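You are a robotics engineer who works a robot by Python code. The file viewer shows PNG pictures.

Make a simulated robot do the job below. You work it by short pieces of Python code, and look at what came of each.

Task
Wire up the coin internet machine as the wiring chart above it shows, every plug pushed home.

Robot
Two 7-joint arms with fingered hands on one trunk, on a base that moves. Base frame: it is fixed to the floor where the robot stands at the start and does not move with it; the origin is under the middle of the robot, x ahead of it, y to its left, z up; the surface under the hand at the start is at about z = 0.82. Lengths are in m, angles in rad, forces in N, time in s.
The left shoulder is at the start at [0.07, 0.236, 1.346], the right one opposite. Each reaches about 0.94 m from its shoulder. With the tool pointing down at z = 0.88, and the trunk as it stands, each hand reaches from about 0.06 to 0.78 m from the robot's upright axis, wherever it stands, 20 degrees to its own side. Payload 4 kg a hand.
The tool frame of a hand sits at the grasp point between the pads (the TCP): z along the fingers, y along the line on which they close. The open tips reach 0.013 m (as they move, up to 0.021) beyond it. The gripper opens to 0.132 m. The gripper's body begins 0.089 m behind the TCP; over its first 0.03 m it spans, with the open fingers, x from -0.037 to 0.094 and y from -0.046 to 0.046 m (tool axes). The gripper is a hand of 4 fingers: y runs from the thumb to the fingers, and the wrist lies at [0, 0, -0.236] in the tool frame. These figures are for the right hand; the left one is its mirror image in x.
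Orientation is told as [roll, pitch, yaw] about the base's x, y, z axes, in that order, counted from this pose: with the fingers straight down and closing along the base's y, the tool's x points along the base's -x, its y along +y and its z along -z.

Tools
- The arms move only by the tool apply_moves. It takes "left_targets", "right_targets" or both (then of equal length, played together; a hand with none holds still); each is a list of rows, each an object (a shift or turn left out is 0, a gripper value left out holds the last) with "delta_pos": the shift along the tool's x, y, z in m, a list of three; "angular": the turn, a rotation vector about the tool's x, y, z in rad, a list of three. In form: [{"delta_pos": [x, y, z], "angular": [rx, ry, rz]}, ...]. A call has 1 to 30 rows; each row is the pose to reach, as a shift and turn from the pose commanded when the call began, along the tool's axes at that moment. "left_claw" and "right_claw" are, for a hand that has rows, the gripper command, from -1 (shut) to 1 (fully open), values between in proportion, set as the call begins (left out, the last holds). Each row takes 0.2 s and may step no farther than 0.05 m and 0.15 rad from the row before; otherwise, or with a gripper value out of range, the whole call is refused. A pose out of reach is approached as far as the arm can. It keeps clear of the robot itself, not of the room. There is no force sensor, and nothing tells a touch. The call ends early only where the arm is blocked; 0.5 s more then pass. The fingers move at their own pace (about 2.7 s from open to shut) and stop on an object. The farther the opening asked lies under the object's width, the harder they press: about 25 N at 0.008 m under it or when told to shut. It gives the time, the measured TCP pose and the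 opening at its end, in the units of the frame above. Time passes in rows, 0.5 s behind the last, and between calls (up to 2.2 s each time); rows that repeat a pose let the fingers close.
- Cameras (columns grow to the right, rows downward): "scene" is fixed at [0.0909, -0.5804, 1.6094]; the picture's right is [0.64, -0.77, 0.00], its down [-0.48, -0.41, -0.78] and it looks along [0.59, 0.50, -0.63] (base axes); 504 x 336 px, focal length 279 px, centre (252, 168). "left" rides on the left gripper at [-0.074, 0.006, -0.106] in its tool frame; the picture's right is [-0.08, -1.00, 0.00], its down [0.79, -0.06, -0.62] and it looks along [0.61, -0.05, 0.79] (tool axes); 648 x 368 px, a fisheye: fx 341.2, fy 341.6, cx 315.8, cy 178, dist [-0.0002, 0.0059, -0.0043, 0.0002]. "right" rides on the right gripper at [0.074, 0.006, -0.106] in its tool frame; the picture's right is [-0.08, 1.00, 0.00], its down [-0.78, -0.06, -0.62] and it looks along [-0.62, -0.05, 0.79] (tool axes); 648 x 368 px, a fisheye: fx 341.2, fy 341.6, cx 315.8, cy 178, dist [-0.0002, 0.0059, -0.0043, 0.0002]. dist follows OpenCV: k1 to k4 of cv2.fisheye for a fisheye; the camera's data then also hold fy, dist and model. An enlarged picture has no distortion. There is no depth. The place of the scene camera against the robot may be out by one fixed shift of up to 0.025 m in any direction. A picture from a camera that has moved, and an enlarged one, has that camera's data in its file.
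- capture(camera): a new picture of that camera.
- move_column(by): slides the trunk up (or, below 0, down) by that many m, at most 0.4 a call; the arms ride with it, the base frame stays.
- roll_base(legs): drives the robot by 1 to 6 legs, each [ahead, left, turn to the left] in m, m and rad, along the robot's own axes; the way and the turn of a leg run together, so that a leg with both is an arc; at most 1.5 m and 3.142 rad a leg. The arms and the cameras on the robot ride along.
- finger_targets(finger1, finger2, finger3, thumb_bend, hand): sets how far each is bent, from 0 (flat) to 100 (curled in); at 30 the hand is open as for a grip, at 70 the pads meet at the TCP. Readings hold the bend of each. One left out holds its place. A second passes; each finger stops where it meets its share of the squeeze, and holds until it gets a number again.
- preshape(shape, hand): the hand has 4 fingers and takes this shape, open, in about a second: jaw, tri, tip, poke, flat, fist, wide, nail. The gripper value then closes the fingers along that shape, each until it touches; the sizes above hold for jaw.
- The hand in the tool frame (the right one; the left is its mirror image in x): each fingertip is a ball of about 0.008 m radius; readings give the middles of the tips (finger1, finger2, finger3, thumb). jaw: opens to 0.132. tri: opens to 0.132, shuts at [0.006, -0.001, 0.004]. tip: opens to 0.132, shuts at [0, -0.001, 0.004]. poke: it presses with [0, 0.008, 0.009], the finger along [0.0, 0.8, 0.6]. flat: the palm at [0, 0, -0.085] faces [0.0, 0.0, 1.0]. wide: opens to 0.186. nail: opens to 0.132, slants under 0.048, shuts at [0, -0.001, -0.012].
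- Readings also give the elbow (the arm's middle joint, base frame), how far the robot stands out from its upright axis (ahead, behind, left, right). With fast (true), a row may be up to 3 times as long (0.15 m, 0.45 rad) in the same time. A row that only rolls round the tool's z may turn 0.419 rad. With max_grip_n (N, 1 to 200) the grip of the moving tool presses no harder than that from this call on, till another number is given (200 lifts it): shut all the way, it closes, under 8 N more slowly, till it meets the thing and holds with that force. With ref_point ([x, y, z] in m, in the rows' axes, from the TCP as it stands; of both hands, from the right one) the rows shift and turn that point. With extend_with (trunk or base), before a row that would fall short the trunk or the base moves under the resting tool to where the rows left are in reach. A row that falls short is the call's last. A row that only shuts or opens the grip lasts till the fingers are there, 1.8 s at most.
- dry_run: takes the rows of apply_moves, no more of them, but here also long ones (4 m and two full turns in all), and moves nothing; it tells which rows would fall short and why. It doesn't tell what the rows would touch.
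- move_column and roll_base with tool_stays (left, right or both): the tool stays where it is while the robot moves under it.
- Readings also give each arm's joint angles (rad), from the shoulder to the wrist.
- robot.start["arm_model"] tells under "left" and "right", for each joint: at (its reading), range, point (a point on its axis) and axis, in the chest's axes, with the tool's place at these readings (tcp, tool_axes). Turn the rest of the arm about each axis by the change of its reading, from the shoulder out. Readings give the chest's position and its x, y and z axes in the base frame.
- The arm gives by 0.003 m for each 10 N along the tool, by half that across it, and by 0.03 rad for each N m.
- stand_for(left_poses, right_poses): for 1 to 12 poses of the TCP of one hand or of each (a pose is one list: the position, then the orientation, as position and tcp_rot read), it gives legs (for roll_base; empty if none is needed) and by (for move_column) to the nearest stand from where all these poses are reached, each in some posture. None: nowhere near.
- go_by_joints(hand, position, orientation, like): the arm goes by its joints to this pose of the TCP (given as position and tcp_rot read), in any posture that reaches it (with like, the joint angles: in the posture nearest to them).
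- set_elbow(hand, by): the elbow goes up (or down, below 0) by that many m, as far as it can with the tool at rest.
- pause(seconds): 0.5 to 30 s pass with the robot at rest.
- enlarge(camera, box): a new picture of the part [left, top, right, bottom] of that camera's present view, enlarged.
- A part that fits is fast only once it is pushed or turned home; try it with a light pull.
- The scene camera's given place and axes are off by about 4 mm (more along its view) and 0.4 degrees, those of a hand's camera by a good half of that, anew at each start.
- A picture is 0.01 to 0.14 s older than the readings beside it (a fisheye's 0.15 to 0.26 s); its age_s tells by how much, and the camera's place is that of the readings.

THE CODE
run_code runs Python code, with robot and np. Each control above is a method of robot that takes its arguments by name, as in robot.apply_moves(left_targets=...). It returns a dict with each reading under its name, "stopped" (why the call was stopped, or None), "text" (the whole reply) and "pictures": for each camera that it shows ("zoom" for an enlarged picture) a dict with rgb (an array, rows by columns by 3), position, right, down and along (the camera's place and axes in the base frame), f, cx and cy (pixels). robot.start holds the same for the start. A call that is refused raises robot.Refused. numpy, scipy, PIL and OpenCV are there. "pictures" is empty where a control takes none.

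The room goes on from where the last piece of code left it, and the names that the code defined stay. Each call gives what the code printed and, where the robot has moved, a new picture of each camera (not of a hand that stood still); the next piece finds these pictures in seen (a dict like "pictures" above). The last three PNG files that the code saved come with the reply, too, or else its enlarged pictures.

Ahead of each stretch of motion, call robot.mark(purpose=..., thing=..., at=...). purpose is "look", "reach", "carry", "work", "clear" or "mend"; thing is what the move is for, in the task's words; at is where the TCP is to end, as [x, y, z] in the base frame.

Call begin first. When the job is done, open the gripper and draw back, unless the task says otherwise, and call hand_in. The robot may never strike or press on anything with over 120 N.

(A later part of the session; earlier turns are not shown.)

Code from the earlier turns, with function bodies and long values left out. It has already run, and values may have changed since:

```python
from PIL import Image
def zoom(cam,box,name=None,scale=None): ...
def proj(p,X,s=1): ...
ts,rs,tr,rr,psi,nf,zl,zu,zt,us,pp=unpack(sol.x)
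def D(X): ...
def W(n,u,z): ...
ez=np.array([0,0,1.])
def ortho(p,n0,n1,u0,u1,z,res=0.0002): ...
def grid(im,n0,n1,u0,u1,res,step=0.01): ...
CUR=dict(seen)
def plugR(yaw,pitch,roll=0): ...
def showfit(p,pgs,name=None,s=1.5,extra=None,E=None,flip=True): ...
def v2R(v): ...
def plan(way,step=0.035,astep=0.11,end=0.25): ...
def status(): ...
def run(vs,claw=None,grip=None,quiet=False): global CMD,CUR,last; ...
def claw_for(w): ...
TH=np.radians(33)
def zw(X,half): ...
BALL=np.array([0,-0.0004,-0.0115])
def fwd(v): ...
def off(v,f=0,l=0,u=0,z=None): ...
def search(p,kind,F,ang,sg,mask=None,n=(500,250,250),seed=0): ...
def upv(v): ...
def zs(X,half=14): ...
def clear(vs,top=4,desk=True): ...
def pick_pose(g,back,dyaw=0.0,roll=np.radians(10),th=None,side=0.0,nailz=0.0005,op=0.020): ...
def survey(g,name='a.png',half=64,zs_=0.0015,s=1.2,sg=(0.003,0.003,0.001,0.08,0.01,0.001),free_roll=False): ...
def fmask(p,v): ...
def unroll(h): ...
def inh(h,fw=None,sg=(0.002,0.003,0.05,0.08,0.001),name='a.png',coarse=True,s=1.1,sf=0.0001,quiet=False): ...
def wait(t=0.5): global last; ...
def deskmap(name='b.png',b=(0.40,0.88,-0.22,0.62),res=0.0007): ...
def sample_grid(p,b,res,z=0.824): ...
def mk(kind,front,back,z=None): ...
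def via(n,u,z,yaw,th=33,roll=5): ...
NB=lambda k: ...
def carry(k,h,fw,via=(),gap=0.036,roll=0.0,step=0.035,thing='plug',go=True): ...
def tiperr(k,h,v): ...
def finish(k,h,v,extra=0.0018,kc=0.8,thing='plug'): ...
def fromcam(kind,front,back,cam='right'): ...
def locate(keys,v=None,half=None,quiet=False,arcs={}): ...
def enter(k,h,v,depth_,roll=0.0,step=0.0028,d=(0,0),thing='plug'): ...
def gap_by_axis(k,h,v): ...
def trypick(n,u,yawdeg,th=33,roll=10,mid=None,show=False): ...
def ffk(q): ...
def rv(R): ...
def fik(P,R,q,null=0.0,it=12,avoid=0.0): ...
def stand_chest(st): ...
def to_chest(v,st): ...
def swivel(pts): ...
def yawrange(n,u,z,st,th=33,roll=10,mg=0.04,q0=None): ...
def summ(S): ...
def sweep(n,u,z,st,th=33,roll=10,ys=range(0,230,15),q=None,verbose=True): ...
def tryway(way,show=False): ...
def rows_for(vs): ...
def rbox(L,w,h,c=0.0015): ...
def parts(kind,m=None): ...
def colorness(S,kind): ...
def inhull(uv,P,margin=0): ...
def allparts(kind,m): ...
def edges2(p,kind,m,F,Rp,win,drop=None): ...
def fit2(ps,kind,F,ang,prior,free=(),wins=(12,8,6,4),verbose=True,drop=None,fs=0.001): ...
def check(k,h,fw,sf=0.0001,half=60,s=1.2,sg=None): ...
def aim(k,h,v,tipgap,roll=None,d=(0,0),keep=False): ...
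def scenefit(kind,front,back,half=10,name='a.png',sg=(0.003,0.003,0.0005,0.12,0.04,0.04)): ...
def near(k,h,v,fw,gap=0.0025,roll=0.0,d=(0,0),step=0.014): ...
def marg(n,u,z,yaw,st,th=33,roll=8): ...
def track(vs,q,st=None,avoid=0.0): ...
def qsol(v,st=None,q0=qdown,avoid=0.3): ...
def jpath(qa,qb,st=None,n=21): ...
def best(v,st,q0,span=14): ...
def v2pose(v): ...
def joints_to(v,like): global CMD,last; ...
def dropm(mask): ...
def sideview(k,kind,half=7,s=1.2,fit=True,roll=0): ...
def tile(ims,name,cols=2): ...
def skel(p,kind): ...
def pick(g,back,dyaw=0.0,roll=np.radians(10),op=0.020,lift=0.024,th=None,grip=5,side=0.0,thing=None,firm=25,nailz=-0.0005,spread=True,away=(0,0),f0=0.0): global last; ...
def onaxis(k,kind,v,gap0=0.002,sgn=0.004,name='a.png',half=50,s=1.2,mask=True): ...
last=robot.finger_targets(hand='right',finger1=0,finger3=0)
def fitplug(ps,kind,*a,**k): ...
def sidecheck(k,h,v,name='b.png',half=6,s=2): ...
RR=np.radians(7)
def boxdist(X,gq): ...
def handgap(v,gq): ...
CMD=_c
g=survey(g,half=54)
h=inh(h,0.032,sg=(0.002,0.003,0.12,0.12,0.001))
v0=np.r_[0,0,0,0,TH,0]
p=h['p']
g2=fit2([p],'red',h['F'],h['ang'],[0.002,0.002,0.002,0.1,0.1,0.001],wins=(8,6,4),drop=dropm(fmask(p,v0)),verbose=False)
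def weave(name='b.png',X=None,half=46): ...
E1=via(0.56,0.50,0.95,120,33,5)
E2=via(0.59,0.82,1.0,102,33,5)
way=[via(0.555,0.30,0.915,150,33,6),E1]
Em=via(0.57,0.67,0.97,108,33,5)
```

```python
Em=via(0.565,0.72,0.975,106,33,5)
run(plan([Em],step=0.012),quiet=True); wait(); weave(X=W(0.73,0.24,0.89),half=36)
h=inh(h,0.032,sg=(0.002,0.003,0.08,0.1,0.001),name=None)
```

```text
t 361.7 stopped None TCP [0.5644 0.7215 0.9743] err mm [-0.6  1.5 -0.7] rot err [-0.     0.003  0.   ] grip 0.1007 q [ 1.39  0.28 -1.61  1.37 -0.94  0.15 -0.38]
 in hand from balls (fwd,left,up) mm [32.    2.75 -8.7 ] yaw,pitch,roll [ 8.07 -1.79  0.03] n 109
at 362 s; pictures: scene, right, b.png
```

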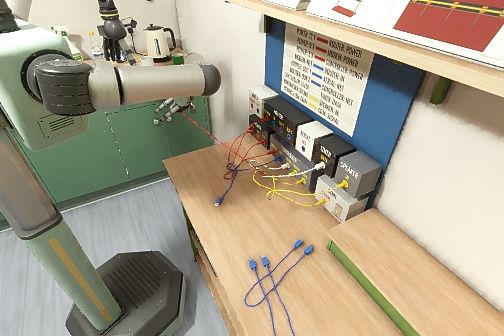

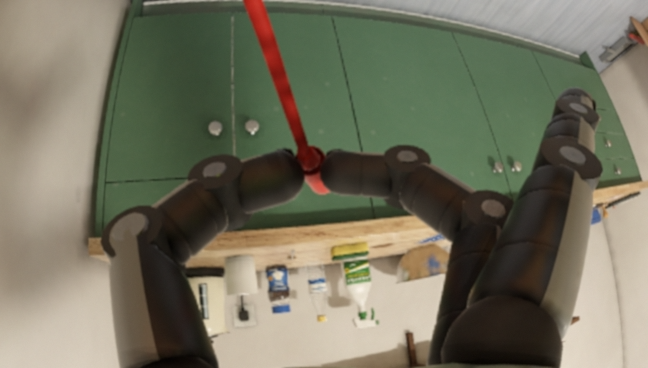

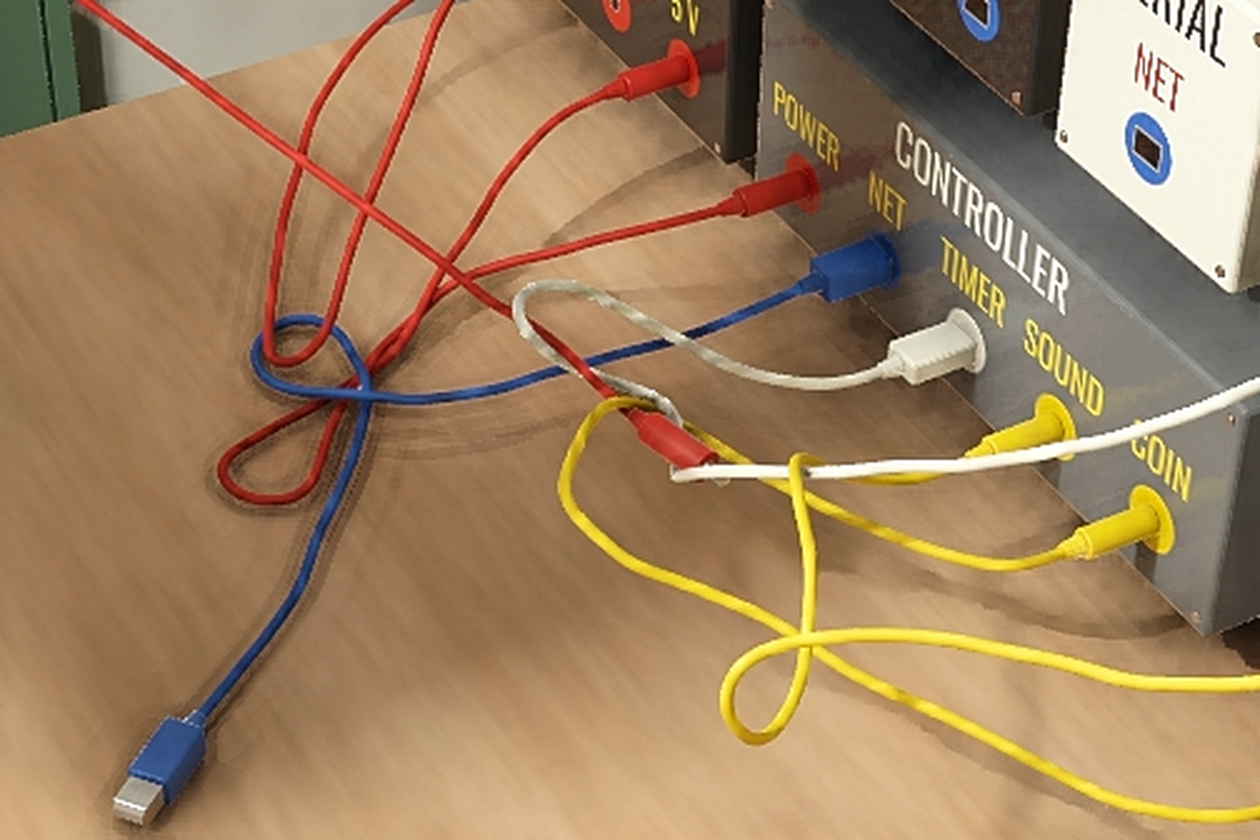

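```python
Em=via(0.56,0.79,0.98,104,33,5); print(tryway([Em,via(0.555,0.88,0.985,102,33,5)]))
run(plan([Em],step=0.014),quiet=True); wait(); weave(X=W(0.73,0.26,0.89),half=36)
```

```text
True
t 365.0 stopped None TCP [0.5587 0.7903 0.9783] err mm [-1.3  0.3 -1.7] rot err [ 0.003 -0.003  0.001] grip 0.1 q [ 1.4   0.09 -1.61  1.15 -0.94  0.16 -0.35]
at 365 s; pictures: scene, right, b.png
```

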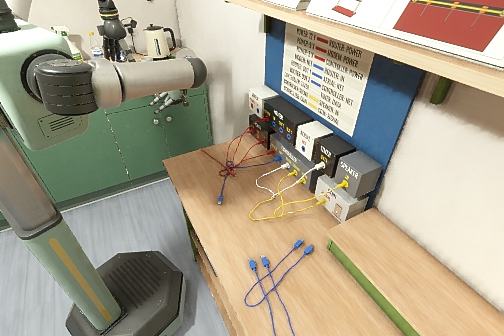

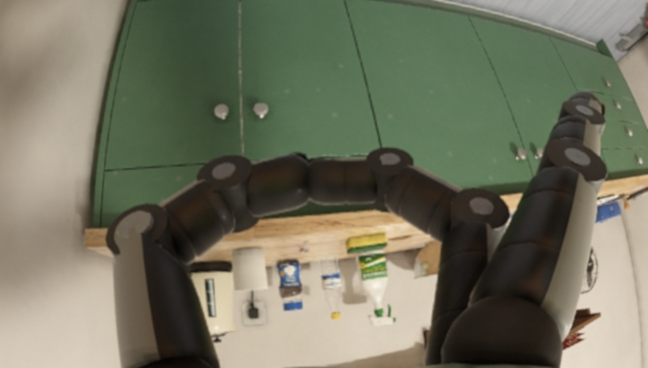

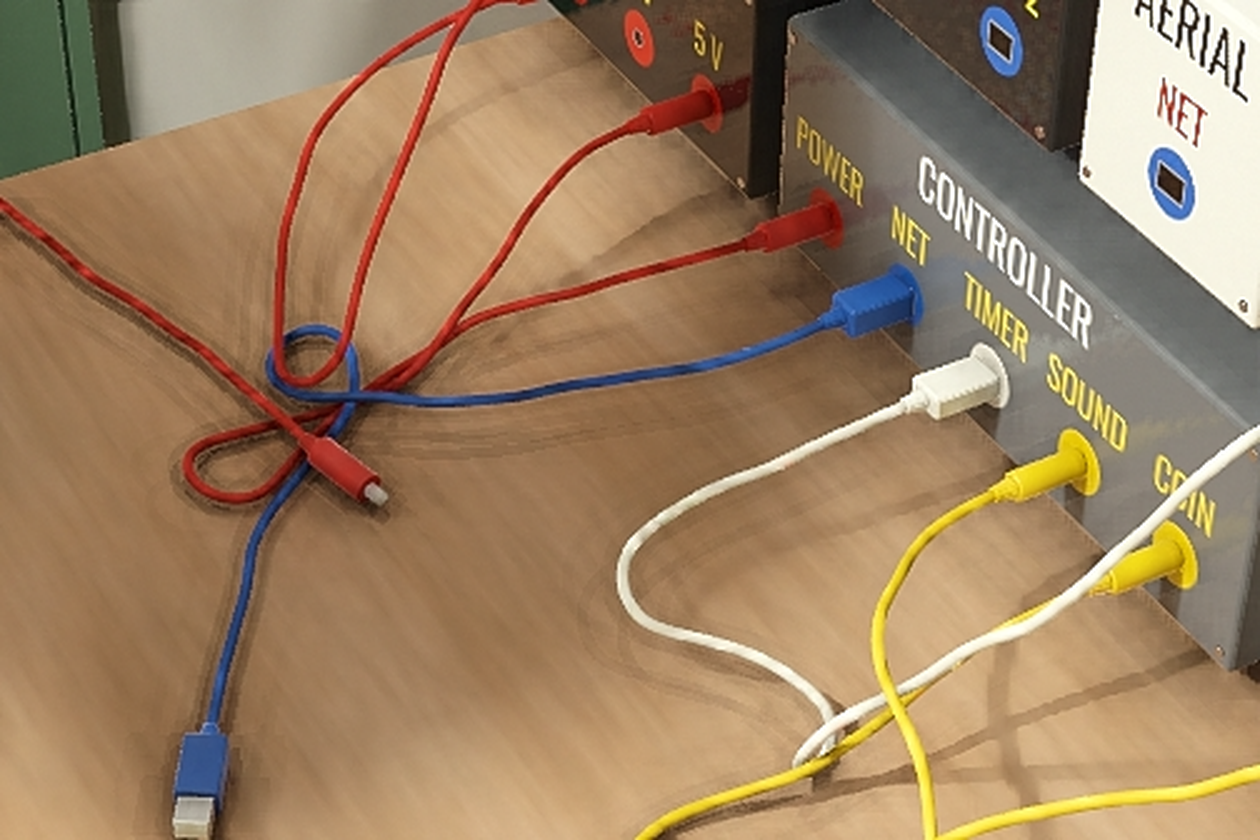

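```python
CUR['scene']=robot.capture(camera='scene')['pictures']['scene']
p2=zs(W(0.6,0.5,0.82),34); Image.fromarray(p2['rgb']).resize((1260,840),Image.LANCZOS).save('a.png')
deskmap(b=(0.40,0.88,0.0,0.66),res=0.0006)
CUR['left']=robot.capture(camera='left')['pictures']['left']; Image.fromarray(CUR['left']['rgb']).resize((1296,736),Image.LANCZOS).save('c.png')
print(last['right_fingertips'],last['right_bend'])
```

```text
[[0.0227, 0.1035, -0.0117], [-0.0004, 0.0035, -0.0153], [-0.023, 0.1029, -0.0132], [0.0001, -0.0105, -0.0141]] [0.0, 78.0, 0.0, 92.0]
at 370 s; pictures: a.png, b.png, c.png
```

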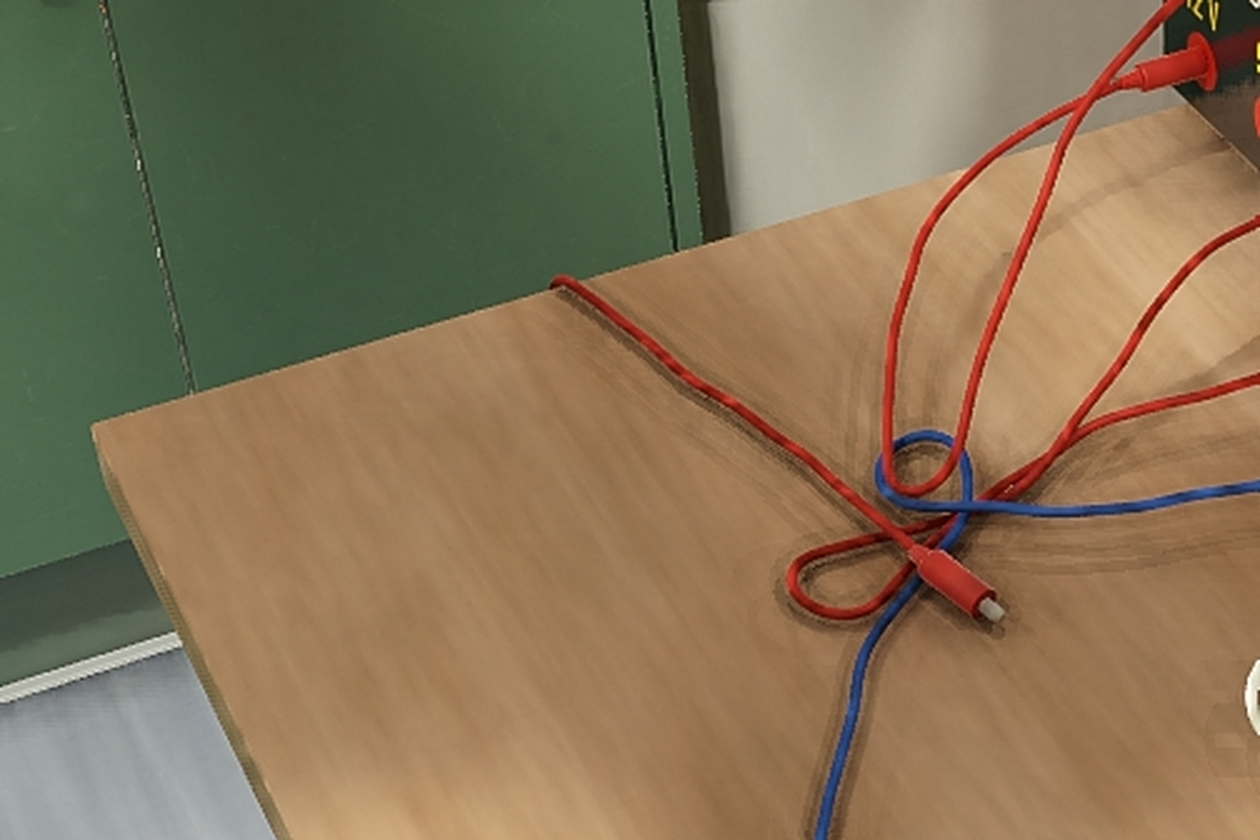

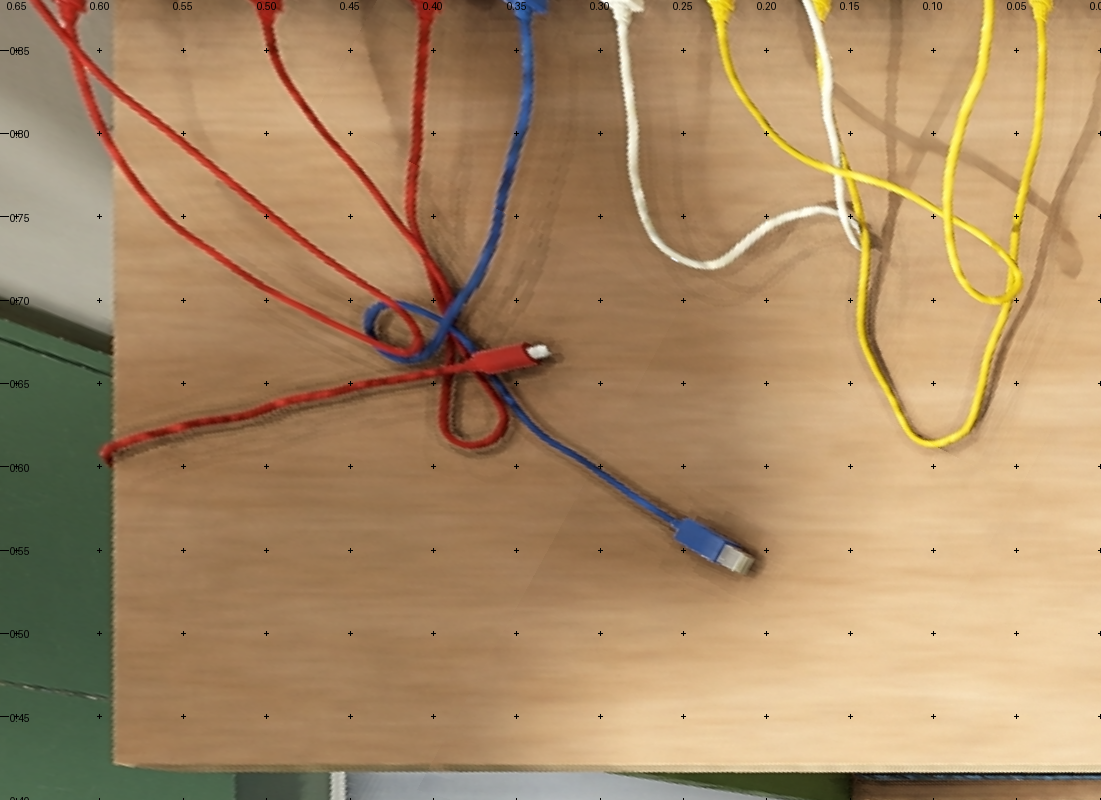

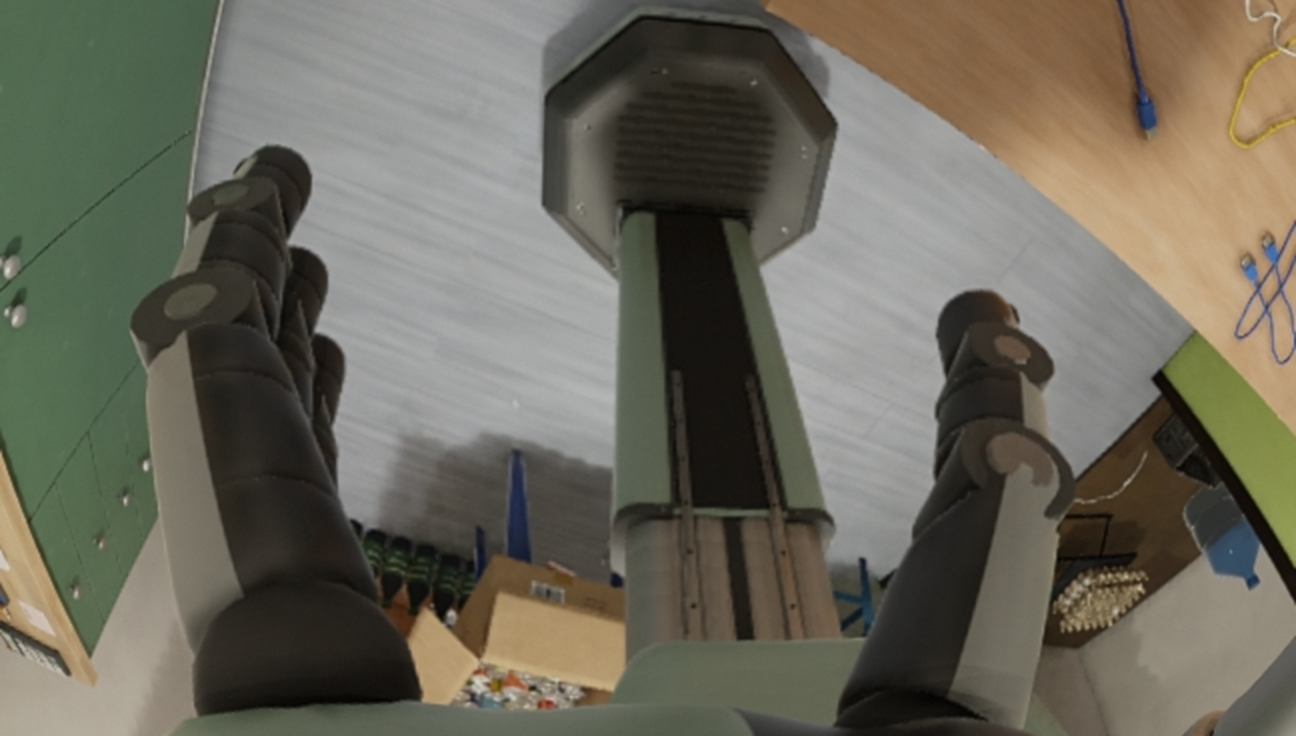

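```python
weave('c.png',X=W(0.73,0.26,0.89),half=36)
g0=mk('red',(0.667,0.345),(0.662,0.373)); p=zs(g0['F']-g0['R'][:,0]*0.012,8)
F,ang=search(p,'red',g0['F'],[g0['ang'][0],-0.12,0],[0.003,0.003,0.0005,0.1,0.08,0.001])
g=fit2([p],'red',F,ang,[0.005,0.005,0.0005,0.2,0.1,0.001],wins=(8,6,4)); showfit(p,[g],'a.png',2,flip=False)
im=ortho(zs(g['F']-g['R'][:,0]*0.02,14),0.60,0.73,0.30,0.45,0.825,res=0.00016); grid(im,0.60,0.73,0.30,0.45,0.00016).save('b.png')
```

```text
red F [0.6673 0.3387 0.8253] yaw,pitch,roll deg [-73.26  -5.65  -0.02] {} sd [0.45 0.53 0.5 ] [1.12 1.48 0.06] n [74] cost 2.7
at 375 s; pictures: c.png, a.png, b.png
```

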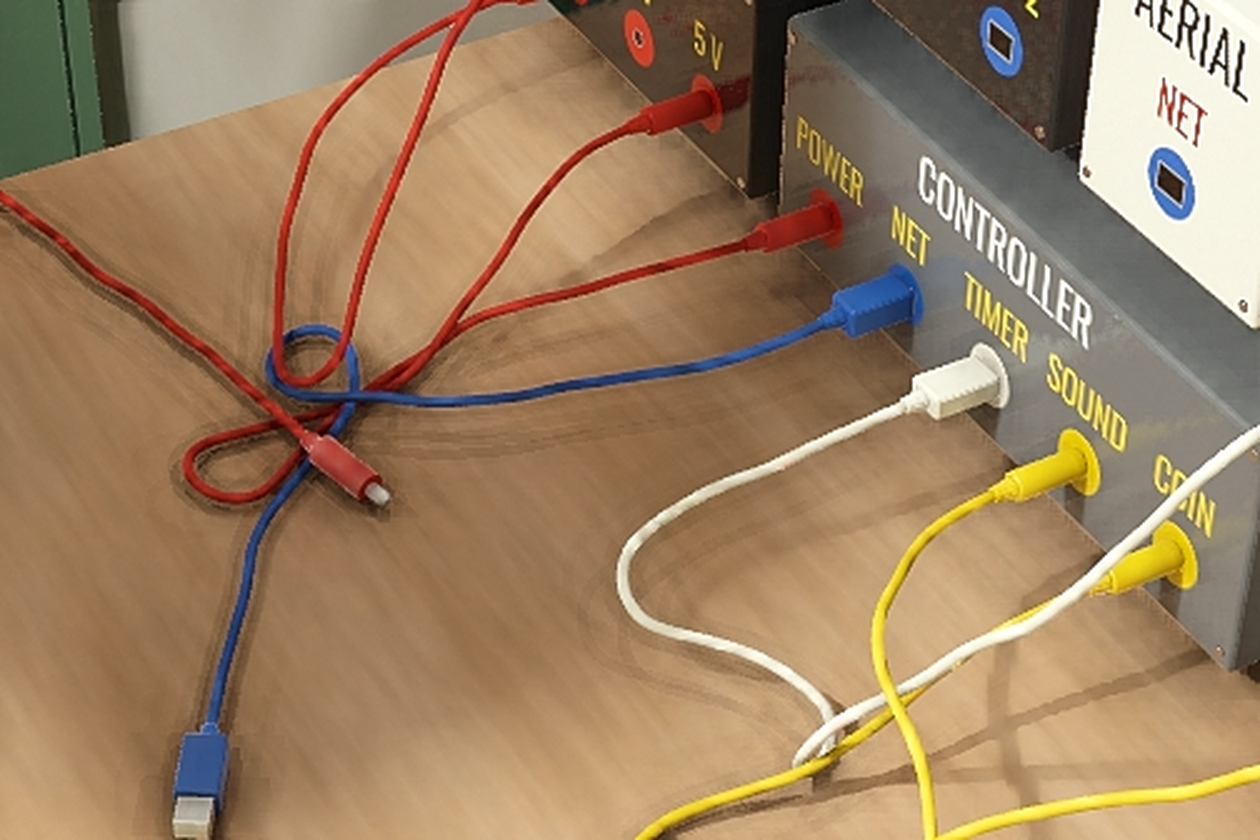

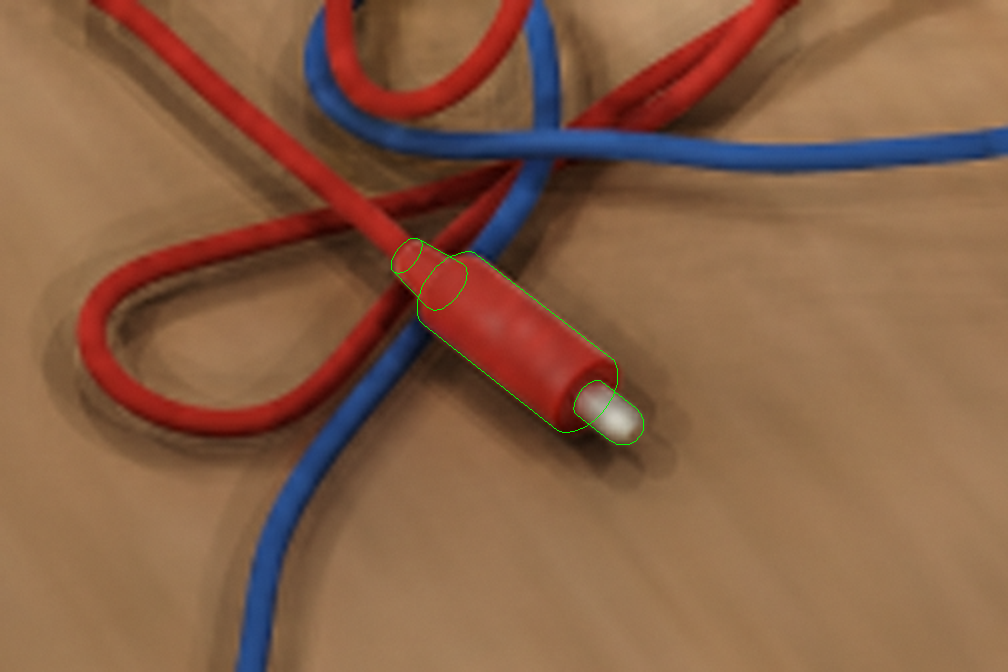

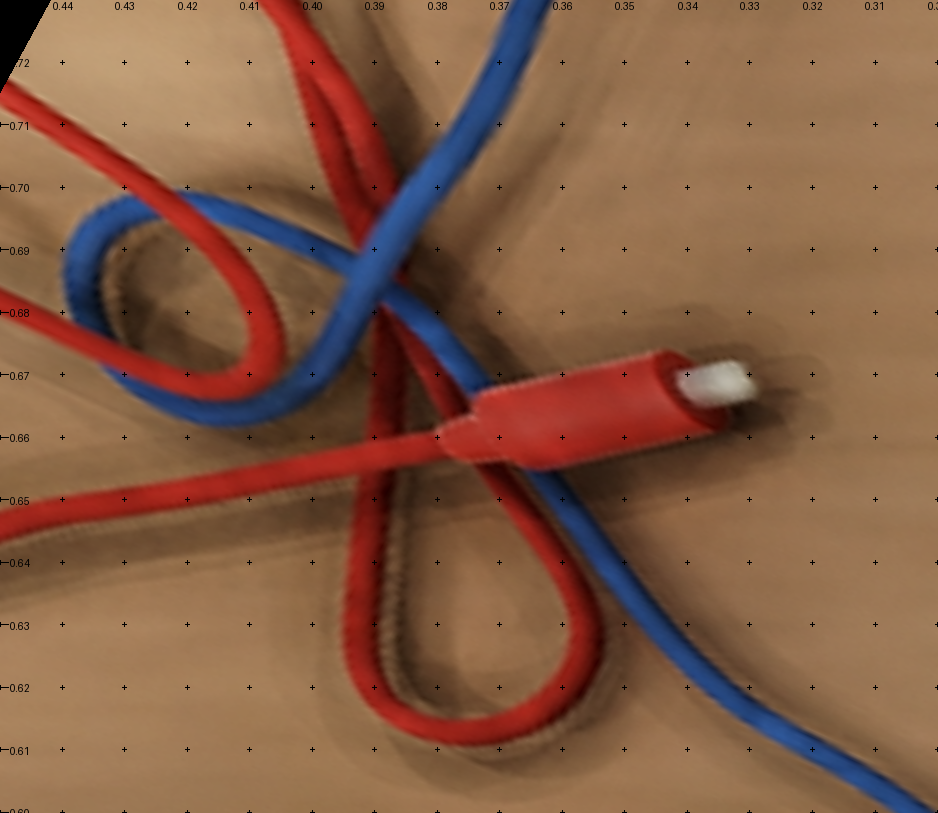

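```python
def revg(g):
    a=g['R'][:,0]; yaw=np.arctan2(-a[1],-a[0]); return dict(kind=g['kind'],F=g['F']-a*g['m']['L'],R=plugR(yaw,-g['ang'][1],0),ang=np.array([yaw,-g['ang'][1],0]),m=g['m'])
gR=g; gp=pick_pose(revg(g),0.026,0); hv=off(gp,u=0.027); print(np.degrees(gp[3]-psi),D(gp[:3]))
way=[via(0.575,0.56,0.975,105,33,7),via(0.635,0.37,0.93,106,33,10),off(hv,u=0.02),hv]
ok=tryway(way+[gp]); clear(plan(way))
if ok:
    robot.mark(purpose='mend',thing='red cable that hangs over the desk edge',at=gp[:3].tolist())
    run(plan(way,step=0.045)+[hv],claw=claw_for(0.0195),grip=25,quiet=True); wait()
    g=survey(gR,half=60,sg=(0.003,0.003,0.001,0.06,0.04,0.001))
```

```text
106.73784741238968 [0.6644 0.3455 0.8248]
 clear mm [('tdip', 'desk', 30.9), ('f1tip', 'desk', 38.4), ('f2dip', 'desk', 43.8), ('f1dip', 'desk', 47.8)]
t 381.6 stopped None TCP [0.6643 0.3443 0.851 ] err mm [-0.1 -1.2 -0.8] rot err [-0.001 -0.003  0.001] grip 0.0194 q [ 1.24  0.9  -1.77  1.24 -0.96  0.54 -1.05]
red F [0.6676 0.336  0.8257] yaw,pitch,roll deg [-73.37  -6.05  -0.03] {} sd [0.03 0.33 0.25] [0.09 0.29 0.06] n [223] cost 8.6
 from balls [ -3.2   1.6 -35.2] yaw rel 179.9
at 382 s; pictures: scene, right, a.png
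```

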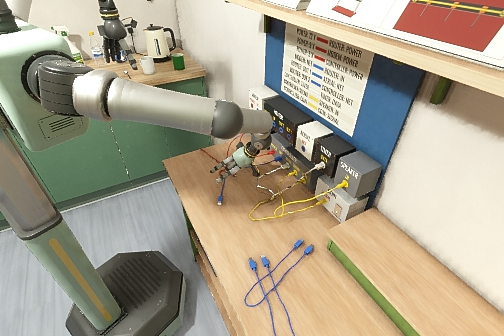

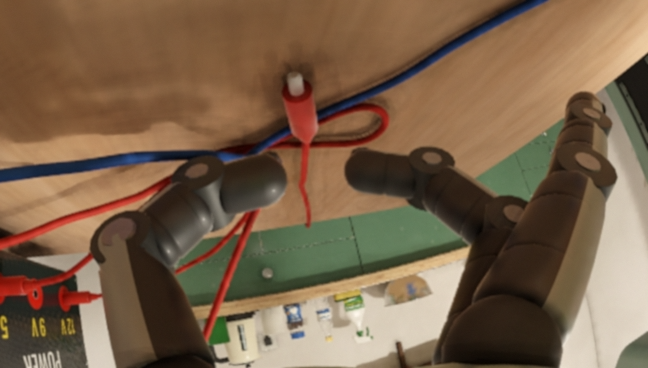

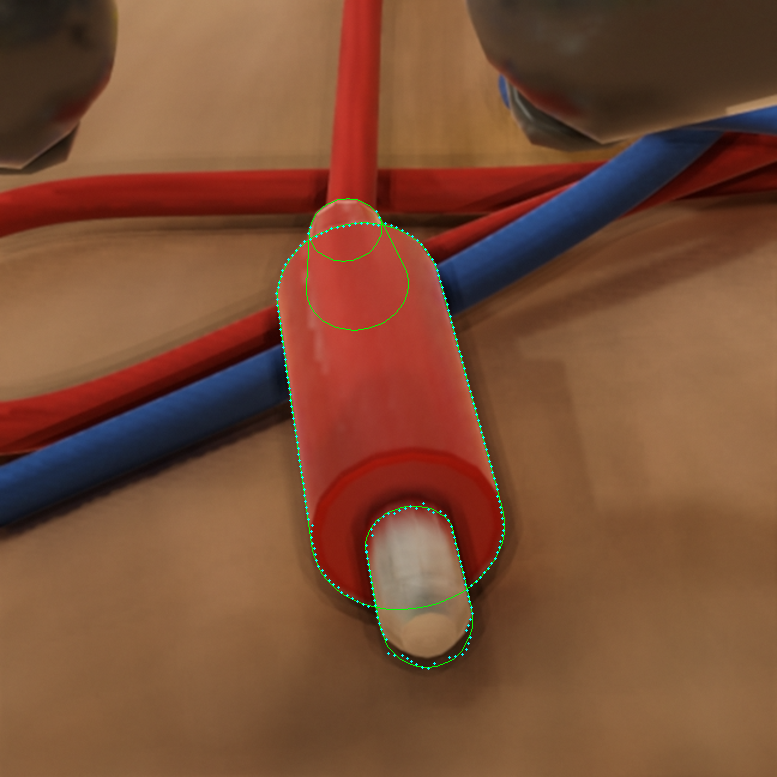

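```python
gR=g
hh=pick(revg(gR),0.0272,0,op=0.0195,lift=0.022,thing='red cable that hangs over the desk edge',away=(0.0,-0.008),spread=False)
B=CMD[:3]+v2R(CMD)@BALL; p=zw(B+fwd(CMD)*0.005-ez*0.006,54); showfit(p,[],'a.png',1.2)
```

```text
clear mm [('tdip', 'desk', 2.9), ('f1tip', 'desk', 10.3), ('f2dip', 'desk', 15.7)]
 down err [-1.4 -0.  -0. ] shut err [-0.6  0.7  0.9] grip 0.0053 [14.0, 74.0, 13.0, 89.0]
 firm 0.0038 [[0.0, 0.0106, -0.0095], [0.0001, -0.0135, -0.0125]]
t 389.9 stopped None TCP [0.6654 0.3347 0.8524] err mm [ 0.4  1.1 -0.1] rot err [-0.001 -0.003  0.002] grip 0.0038 q [ 1.24  0.92 -1.77  1.24 -0.97  0.54 -1.07]
[[0.0231, 0.0777, 0.004], [0.0, 0.0106, -0.0095], [-0.0224, 0.0776, 0.0033], [0.0001, -0.0135, -0.0125]] [26.0, 74.0, 26.0, 89.0]
at 390 s; pictures: scene, right, a.png
```

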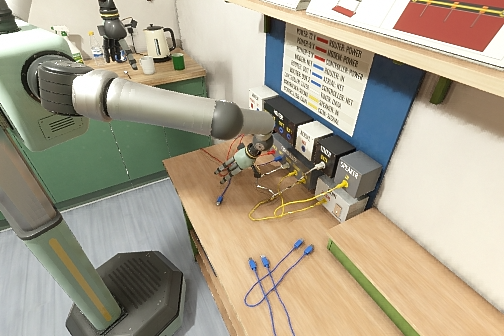

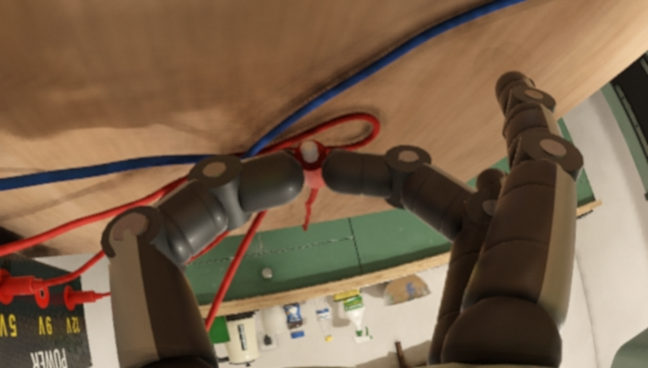

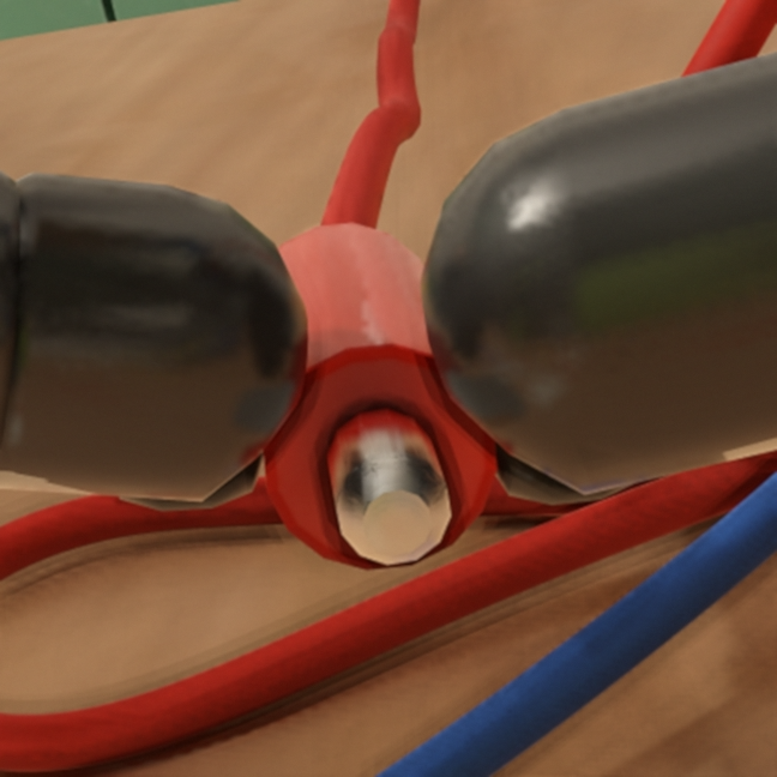

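```python
P1=via(0.51,0.15,1.07,90,33,10); P2=via(0.48,0.06,1.08,88,33,10)
way=[via(0.615,0.28,0.925,102,33,10),P1]; ok=tryway(way+[P2]); print(ok)
if ok:
    robot.mark(purpose='mend',thing='red cable, hauling it back onto the desk',at=P2[:3].tolist())
    run(plan(way,step=0.022),quiet=True); wait(); weave(X=W(0.56,0.45,0.86),half=40)
```

```text
True
t 394.8 stopped None TCP [0.5087 0.1491 1.07  ] err mm [-1.3 -0.9  0. ] rot err [ 0.002 -0.002 -0.001] grip 0.0037 q [ 1.43  1.89 -1.48  2.1  -1.29  0.58 -0.86]
at 395 s; pictures: scene, right, b.png
```

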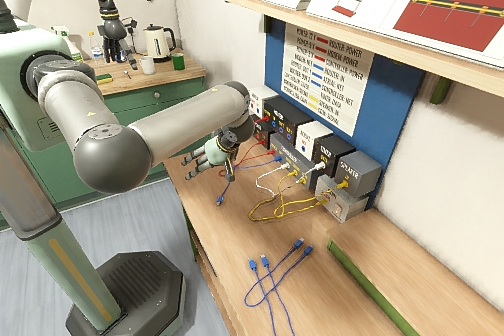

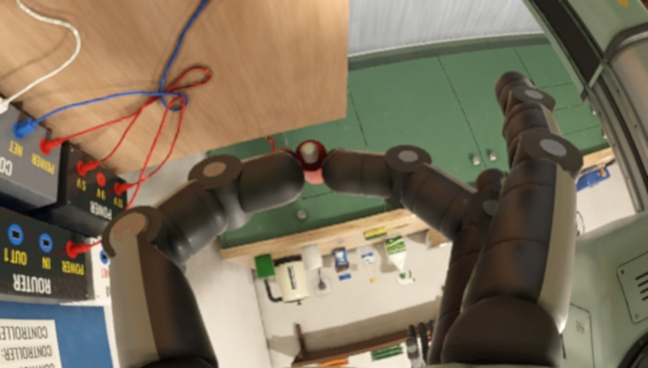

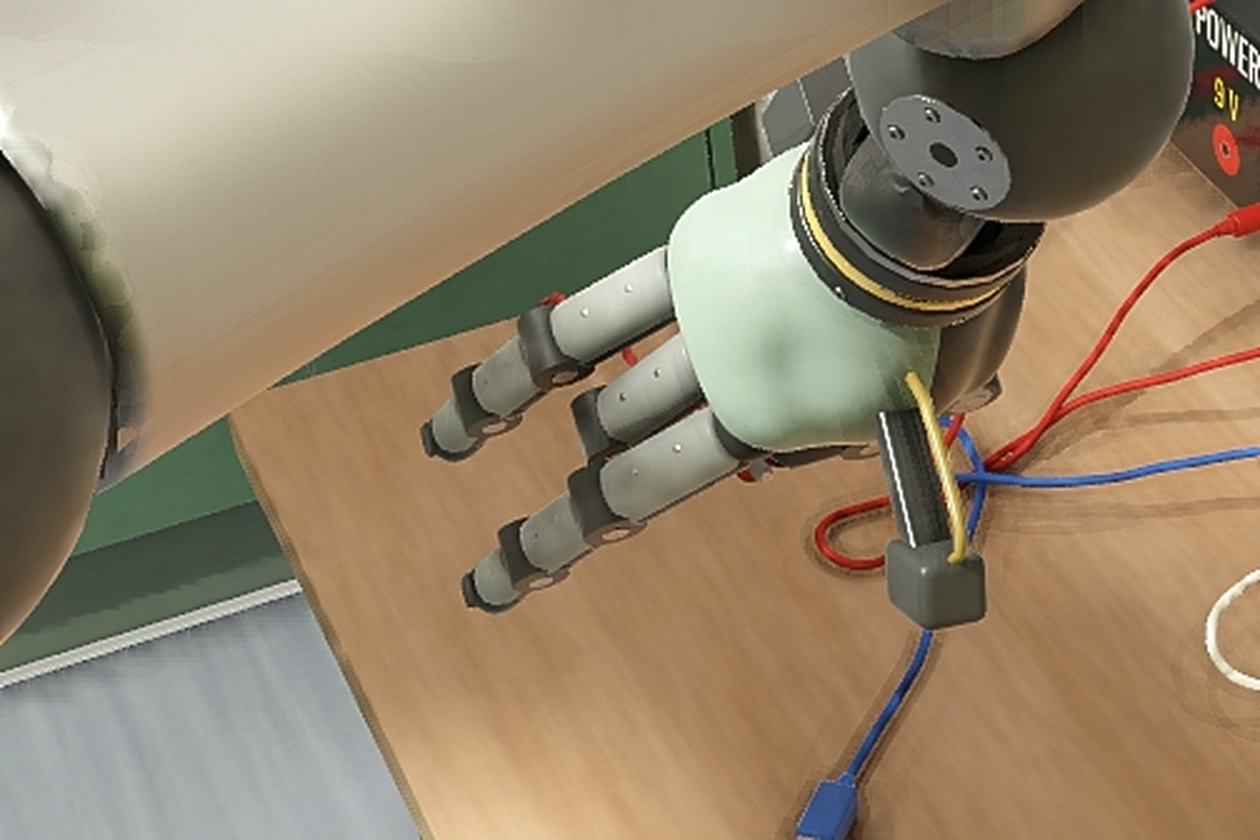

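```python
p=zoom('right',[240,110,340,210]); showfit(p,[],'a.png',1.4)
p=zs(W(0.605,0.59,0.82),9); Image.fromarray(p['rgb']).resize((1008,672),Image.LANCZOS).save('b.png')
```

```text
at 395 s; pictures: a.png, b.png
```

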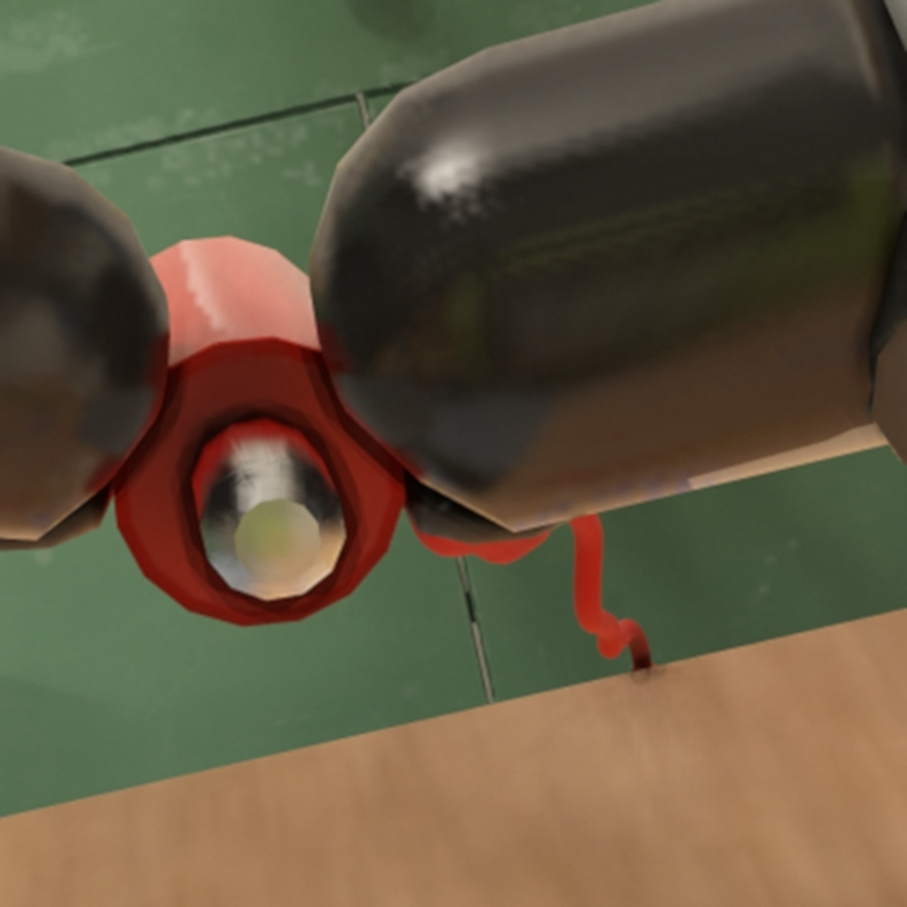

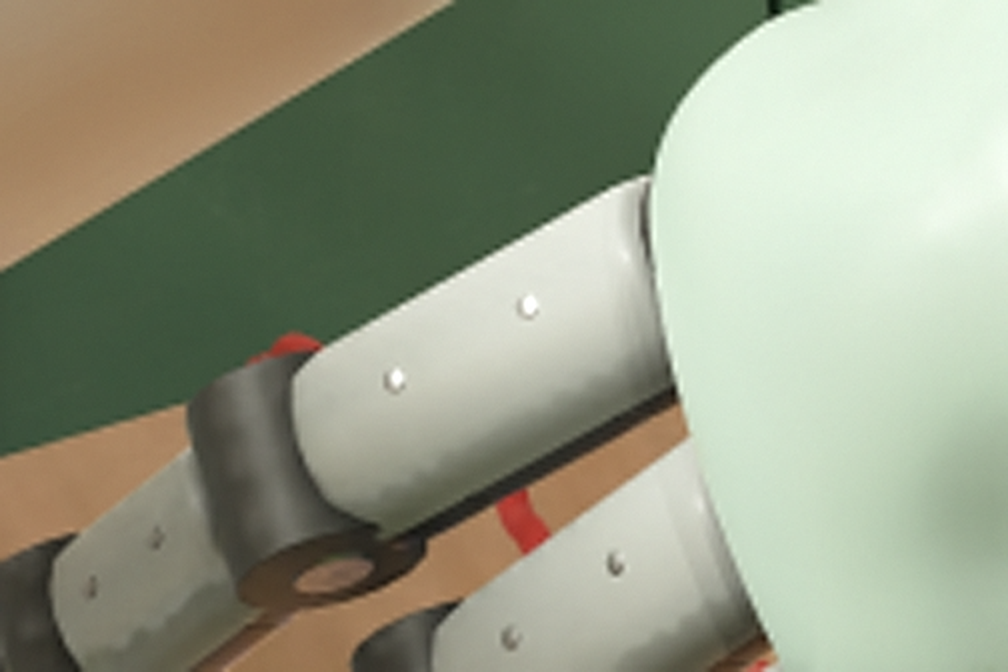

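```python
import inspect
p=robot.capture(camera='scene')['pictures']['scene']; Image.fromarray(p['rgb']).resize((1512,1008),Image.LANCZOS).save('a.png')
weave('b.png',X=W(0.6,0.56,0.82),half=30)
p=robot.capture(camera='right')['pictures']['right']; Image.fromarray(p['rgb']).resize((1296,736),Image.LANCZOS).save('c.png')
status()
```

```text
t 394.8 stopped None TCP [0.5087 0.1491 1.07  ] err mm [-1.3 -0.9  0. ] rot err [ 0.002 -0.002 -0.001] grip 0.0037 q [ 1.43  1.89 -1.48  2.1  -1.29  0.58 -0.86]
at 395 s; pictures: a.png, b.png, c.png
```

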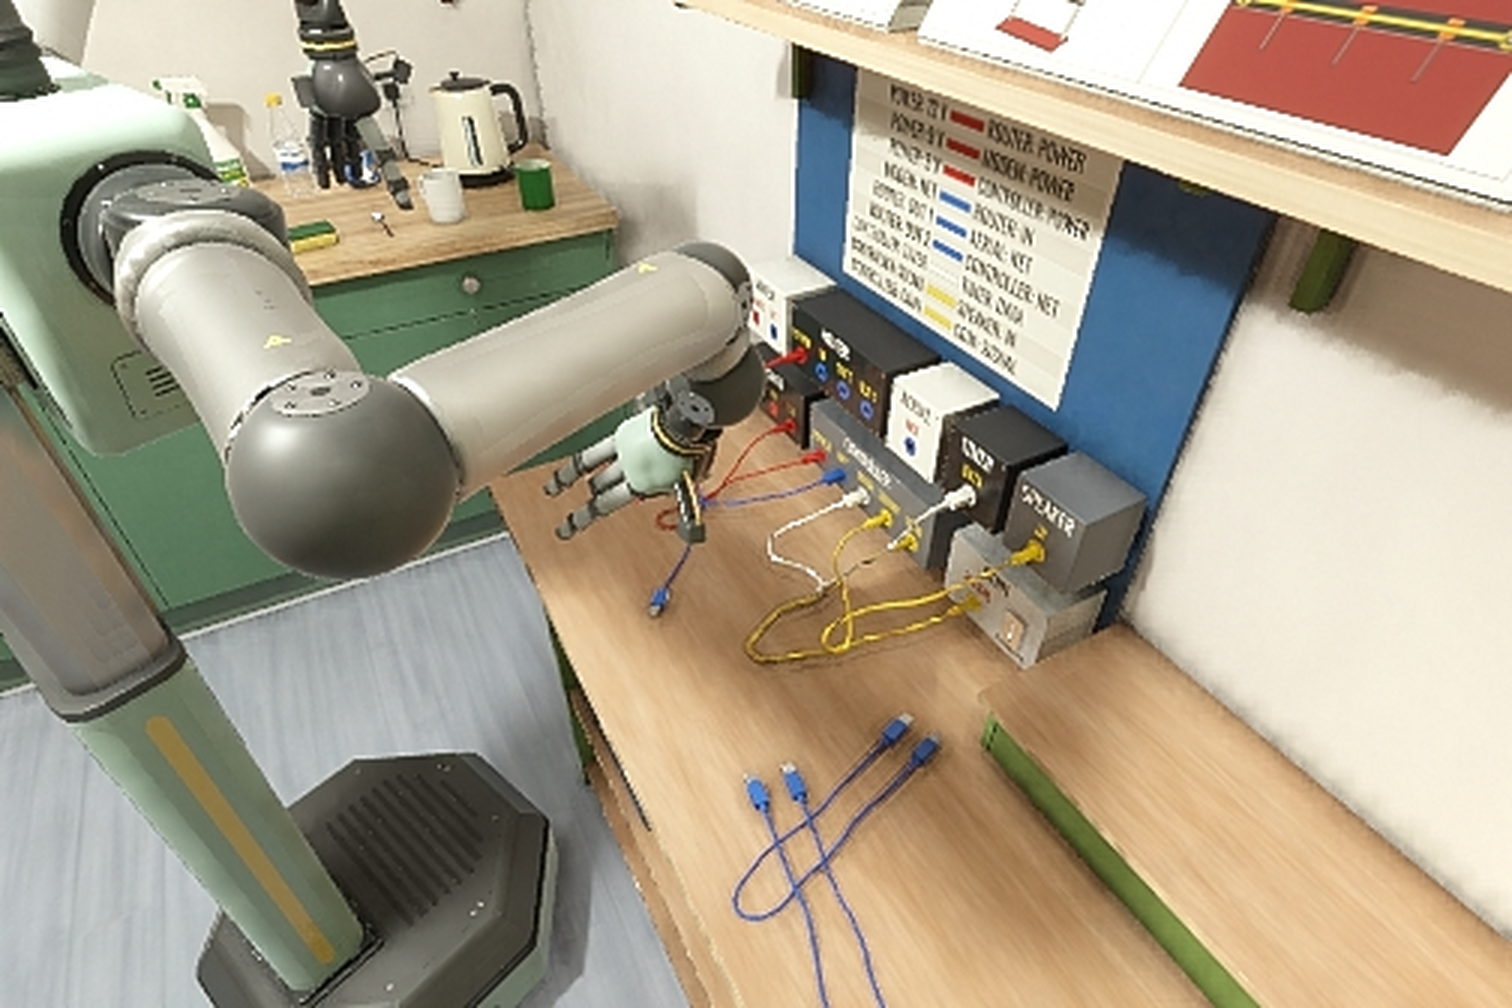

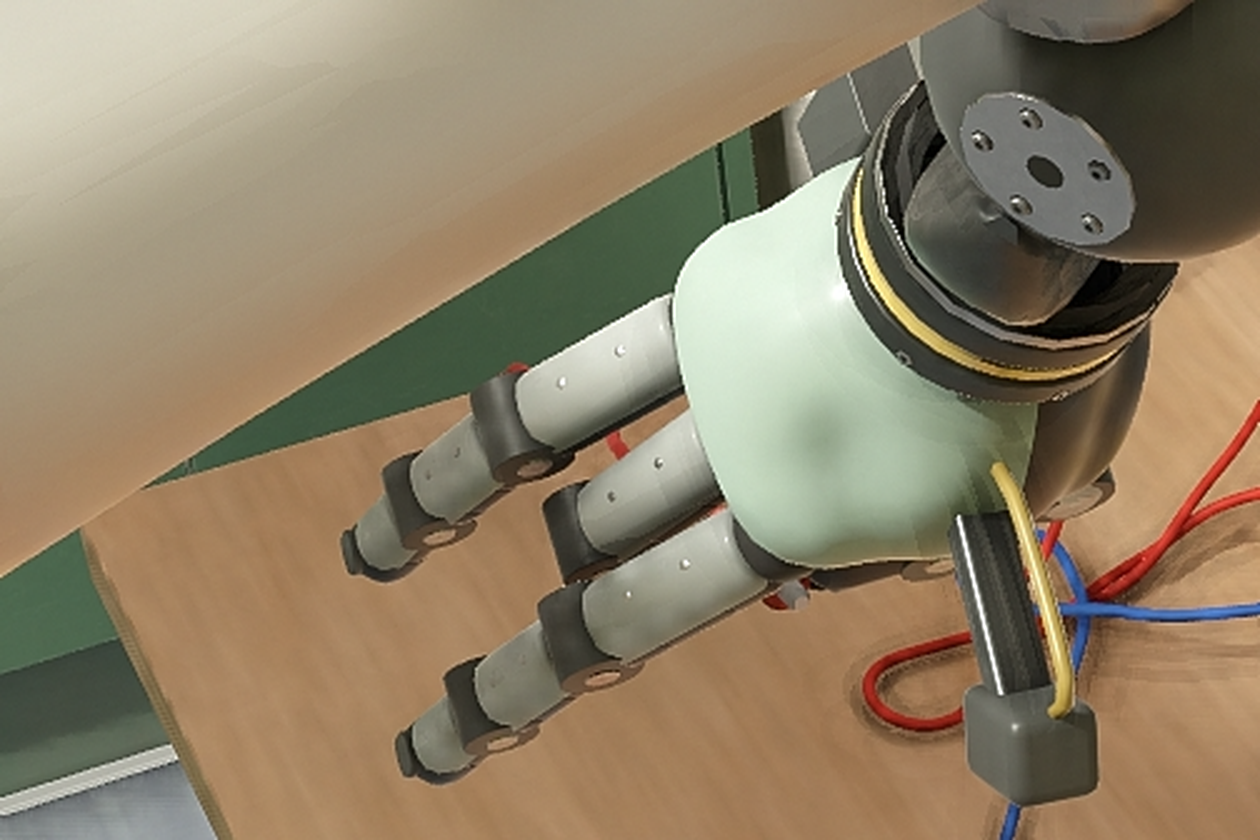

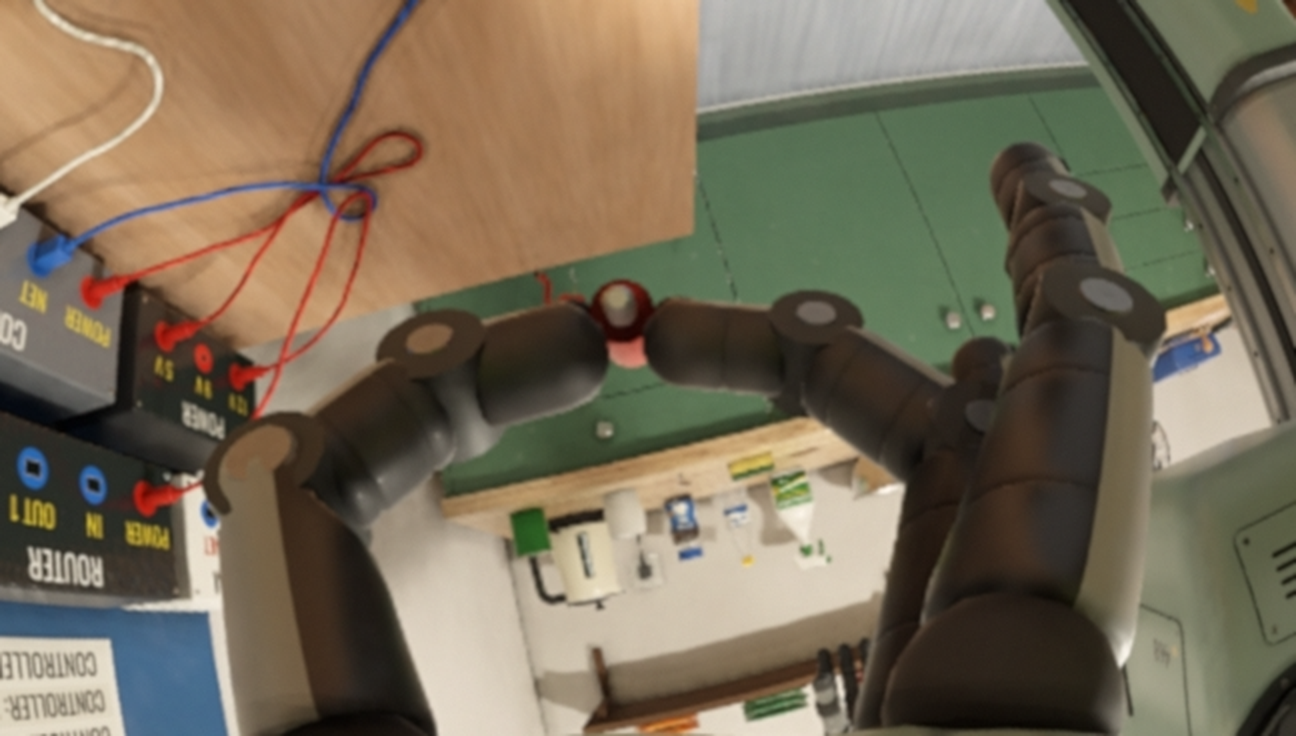

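```python
p=zoom('right',[245,115,345,195],'a.png',1.5)
weave('b.png',X=W(0.605,0.591,0.82),half=10)
pl=robot.capture(camera='left')['pictures']['left']; Image.fromarray(pl['rgb']).resize((1296,736),Image.LANCZOS).save('c.png')
print(proj(pl,W(0.605,0.591,0.82)))
```

```text
[[442.7664 -90.6621]]
at 395 s; pictures: a.png, b.png, c.png
```

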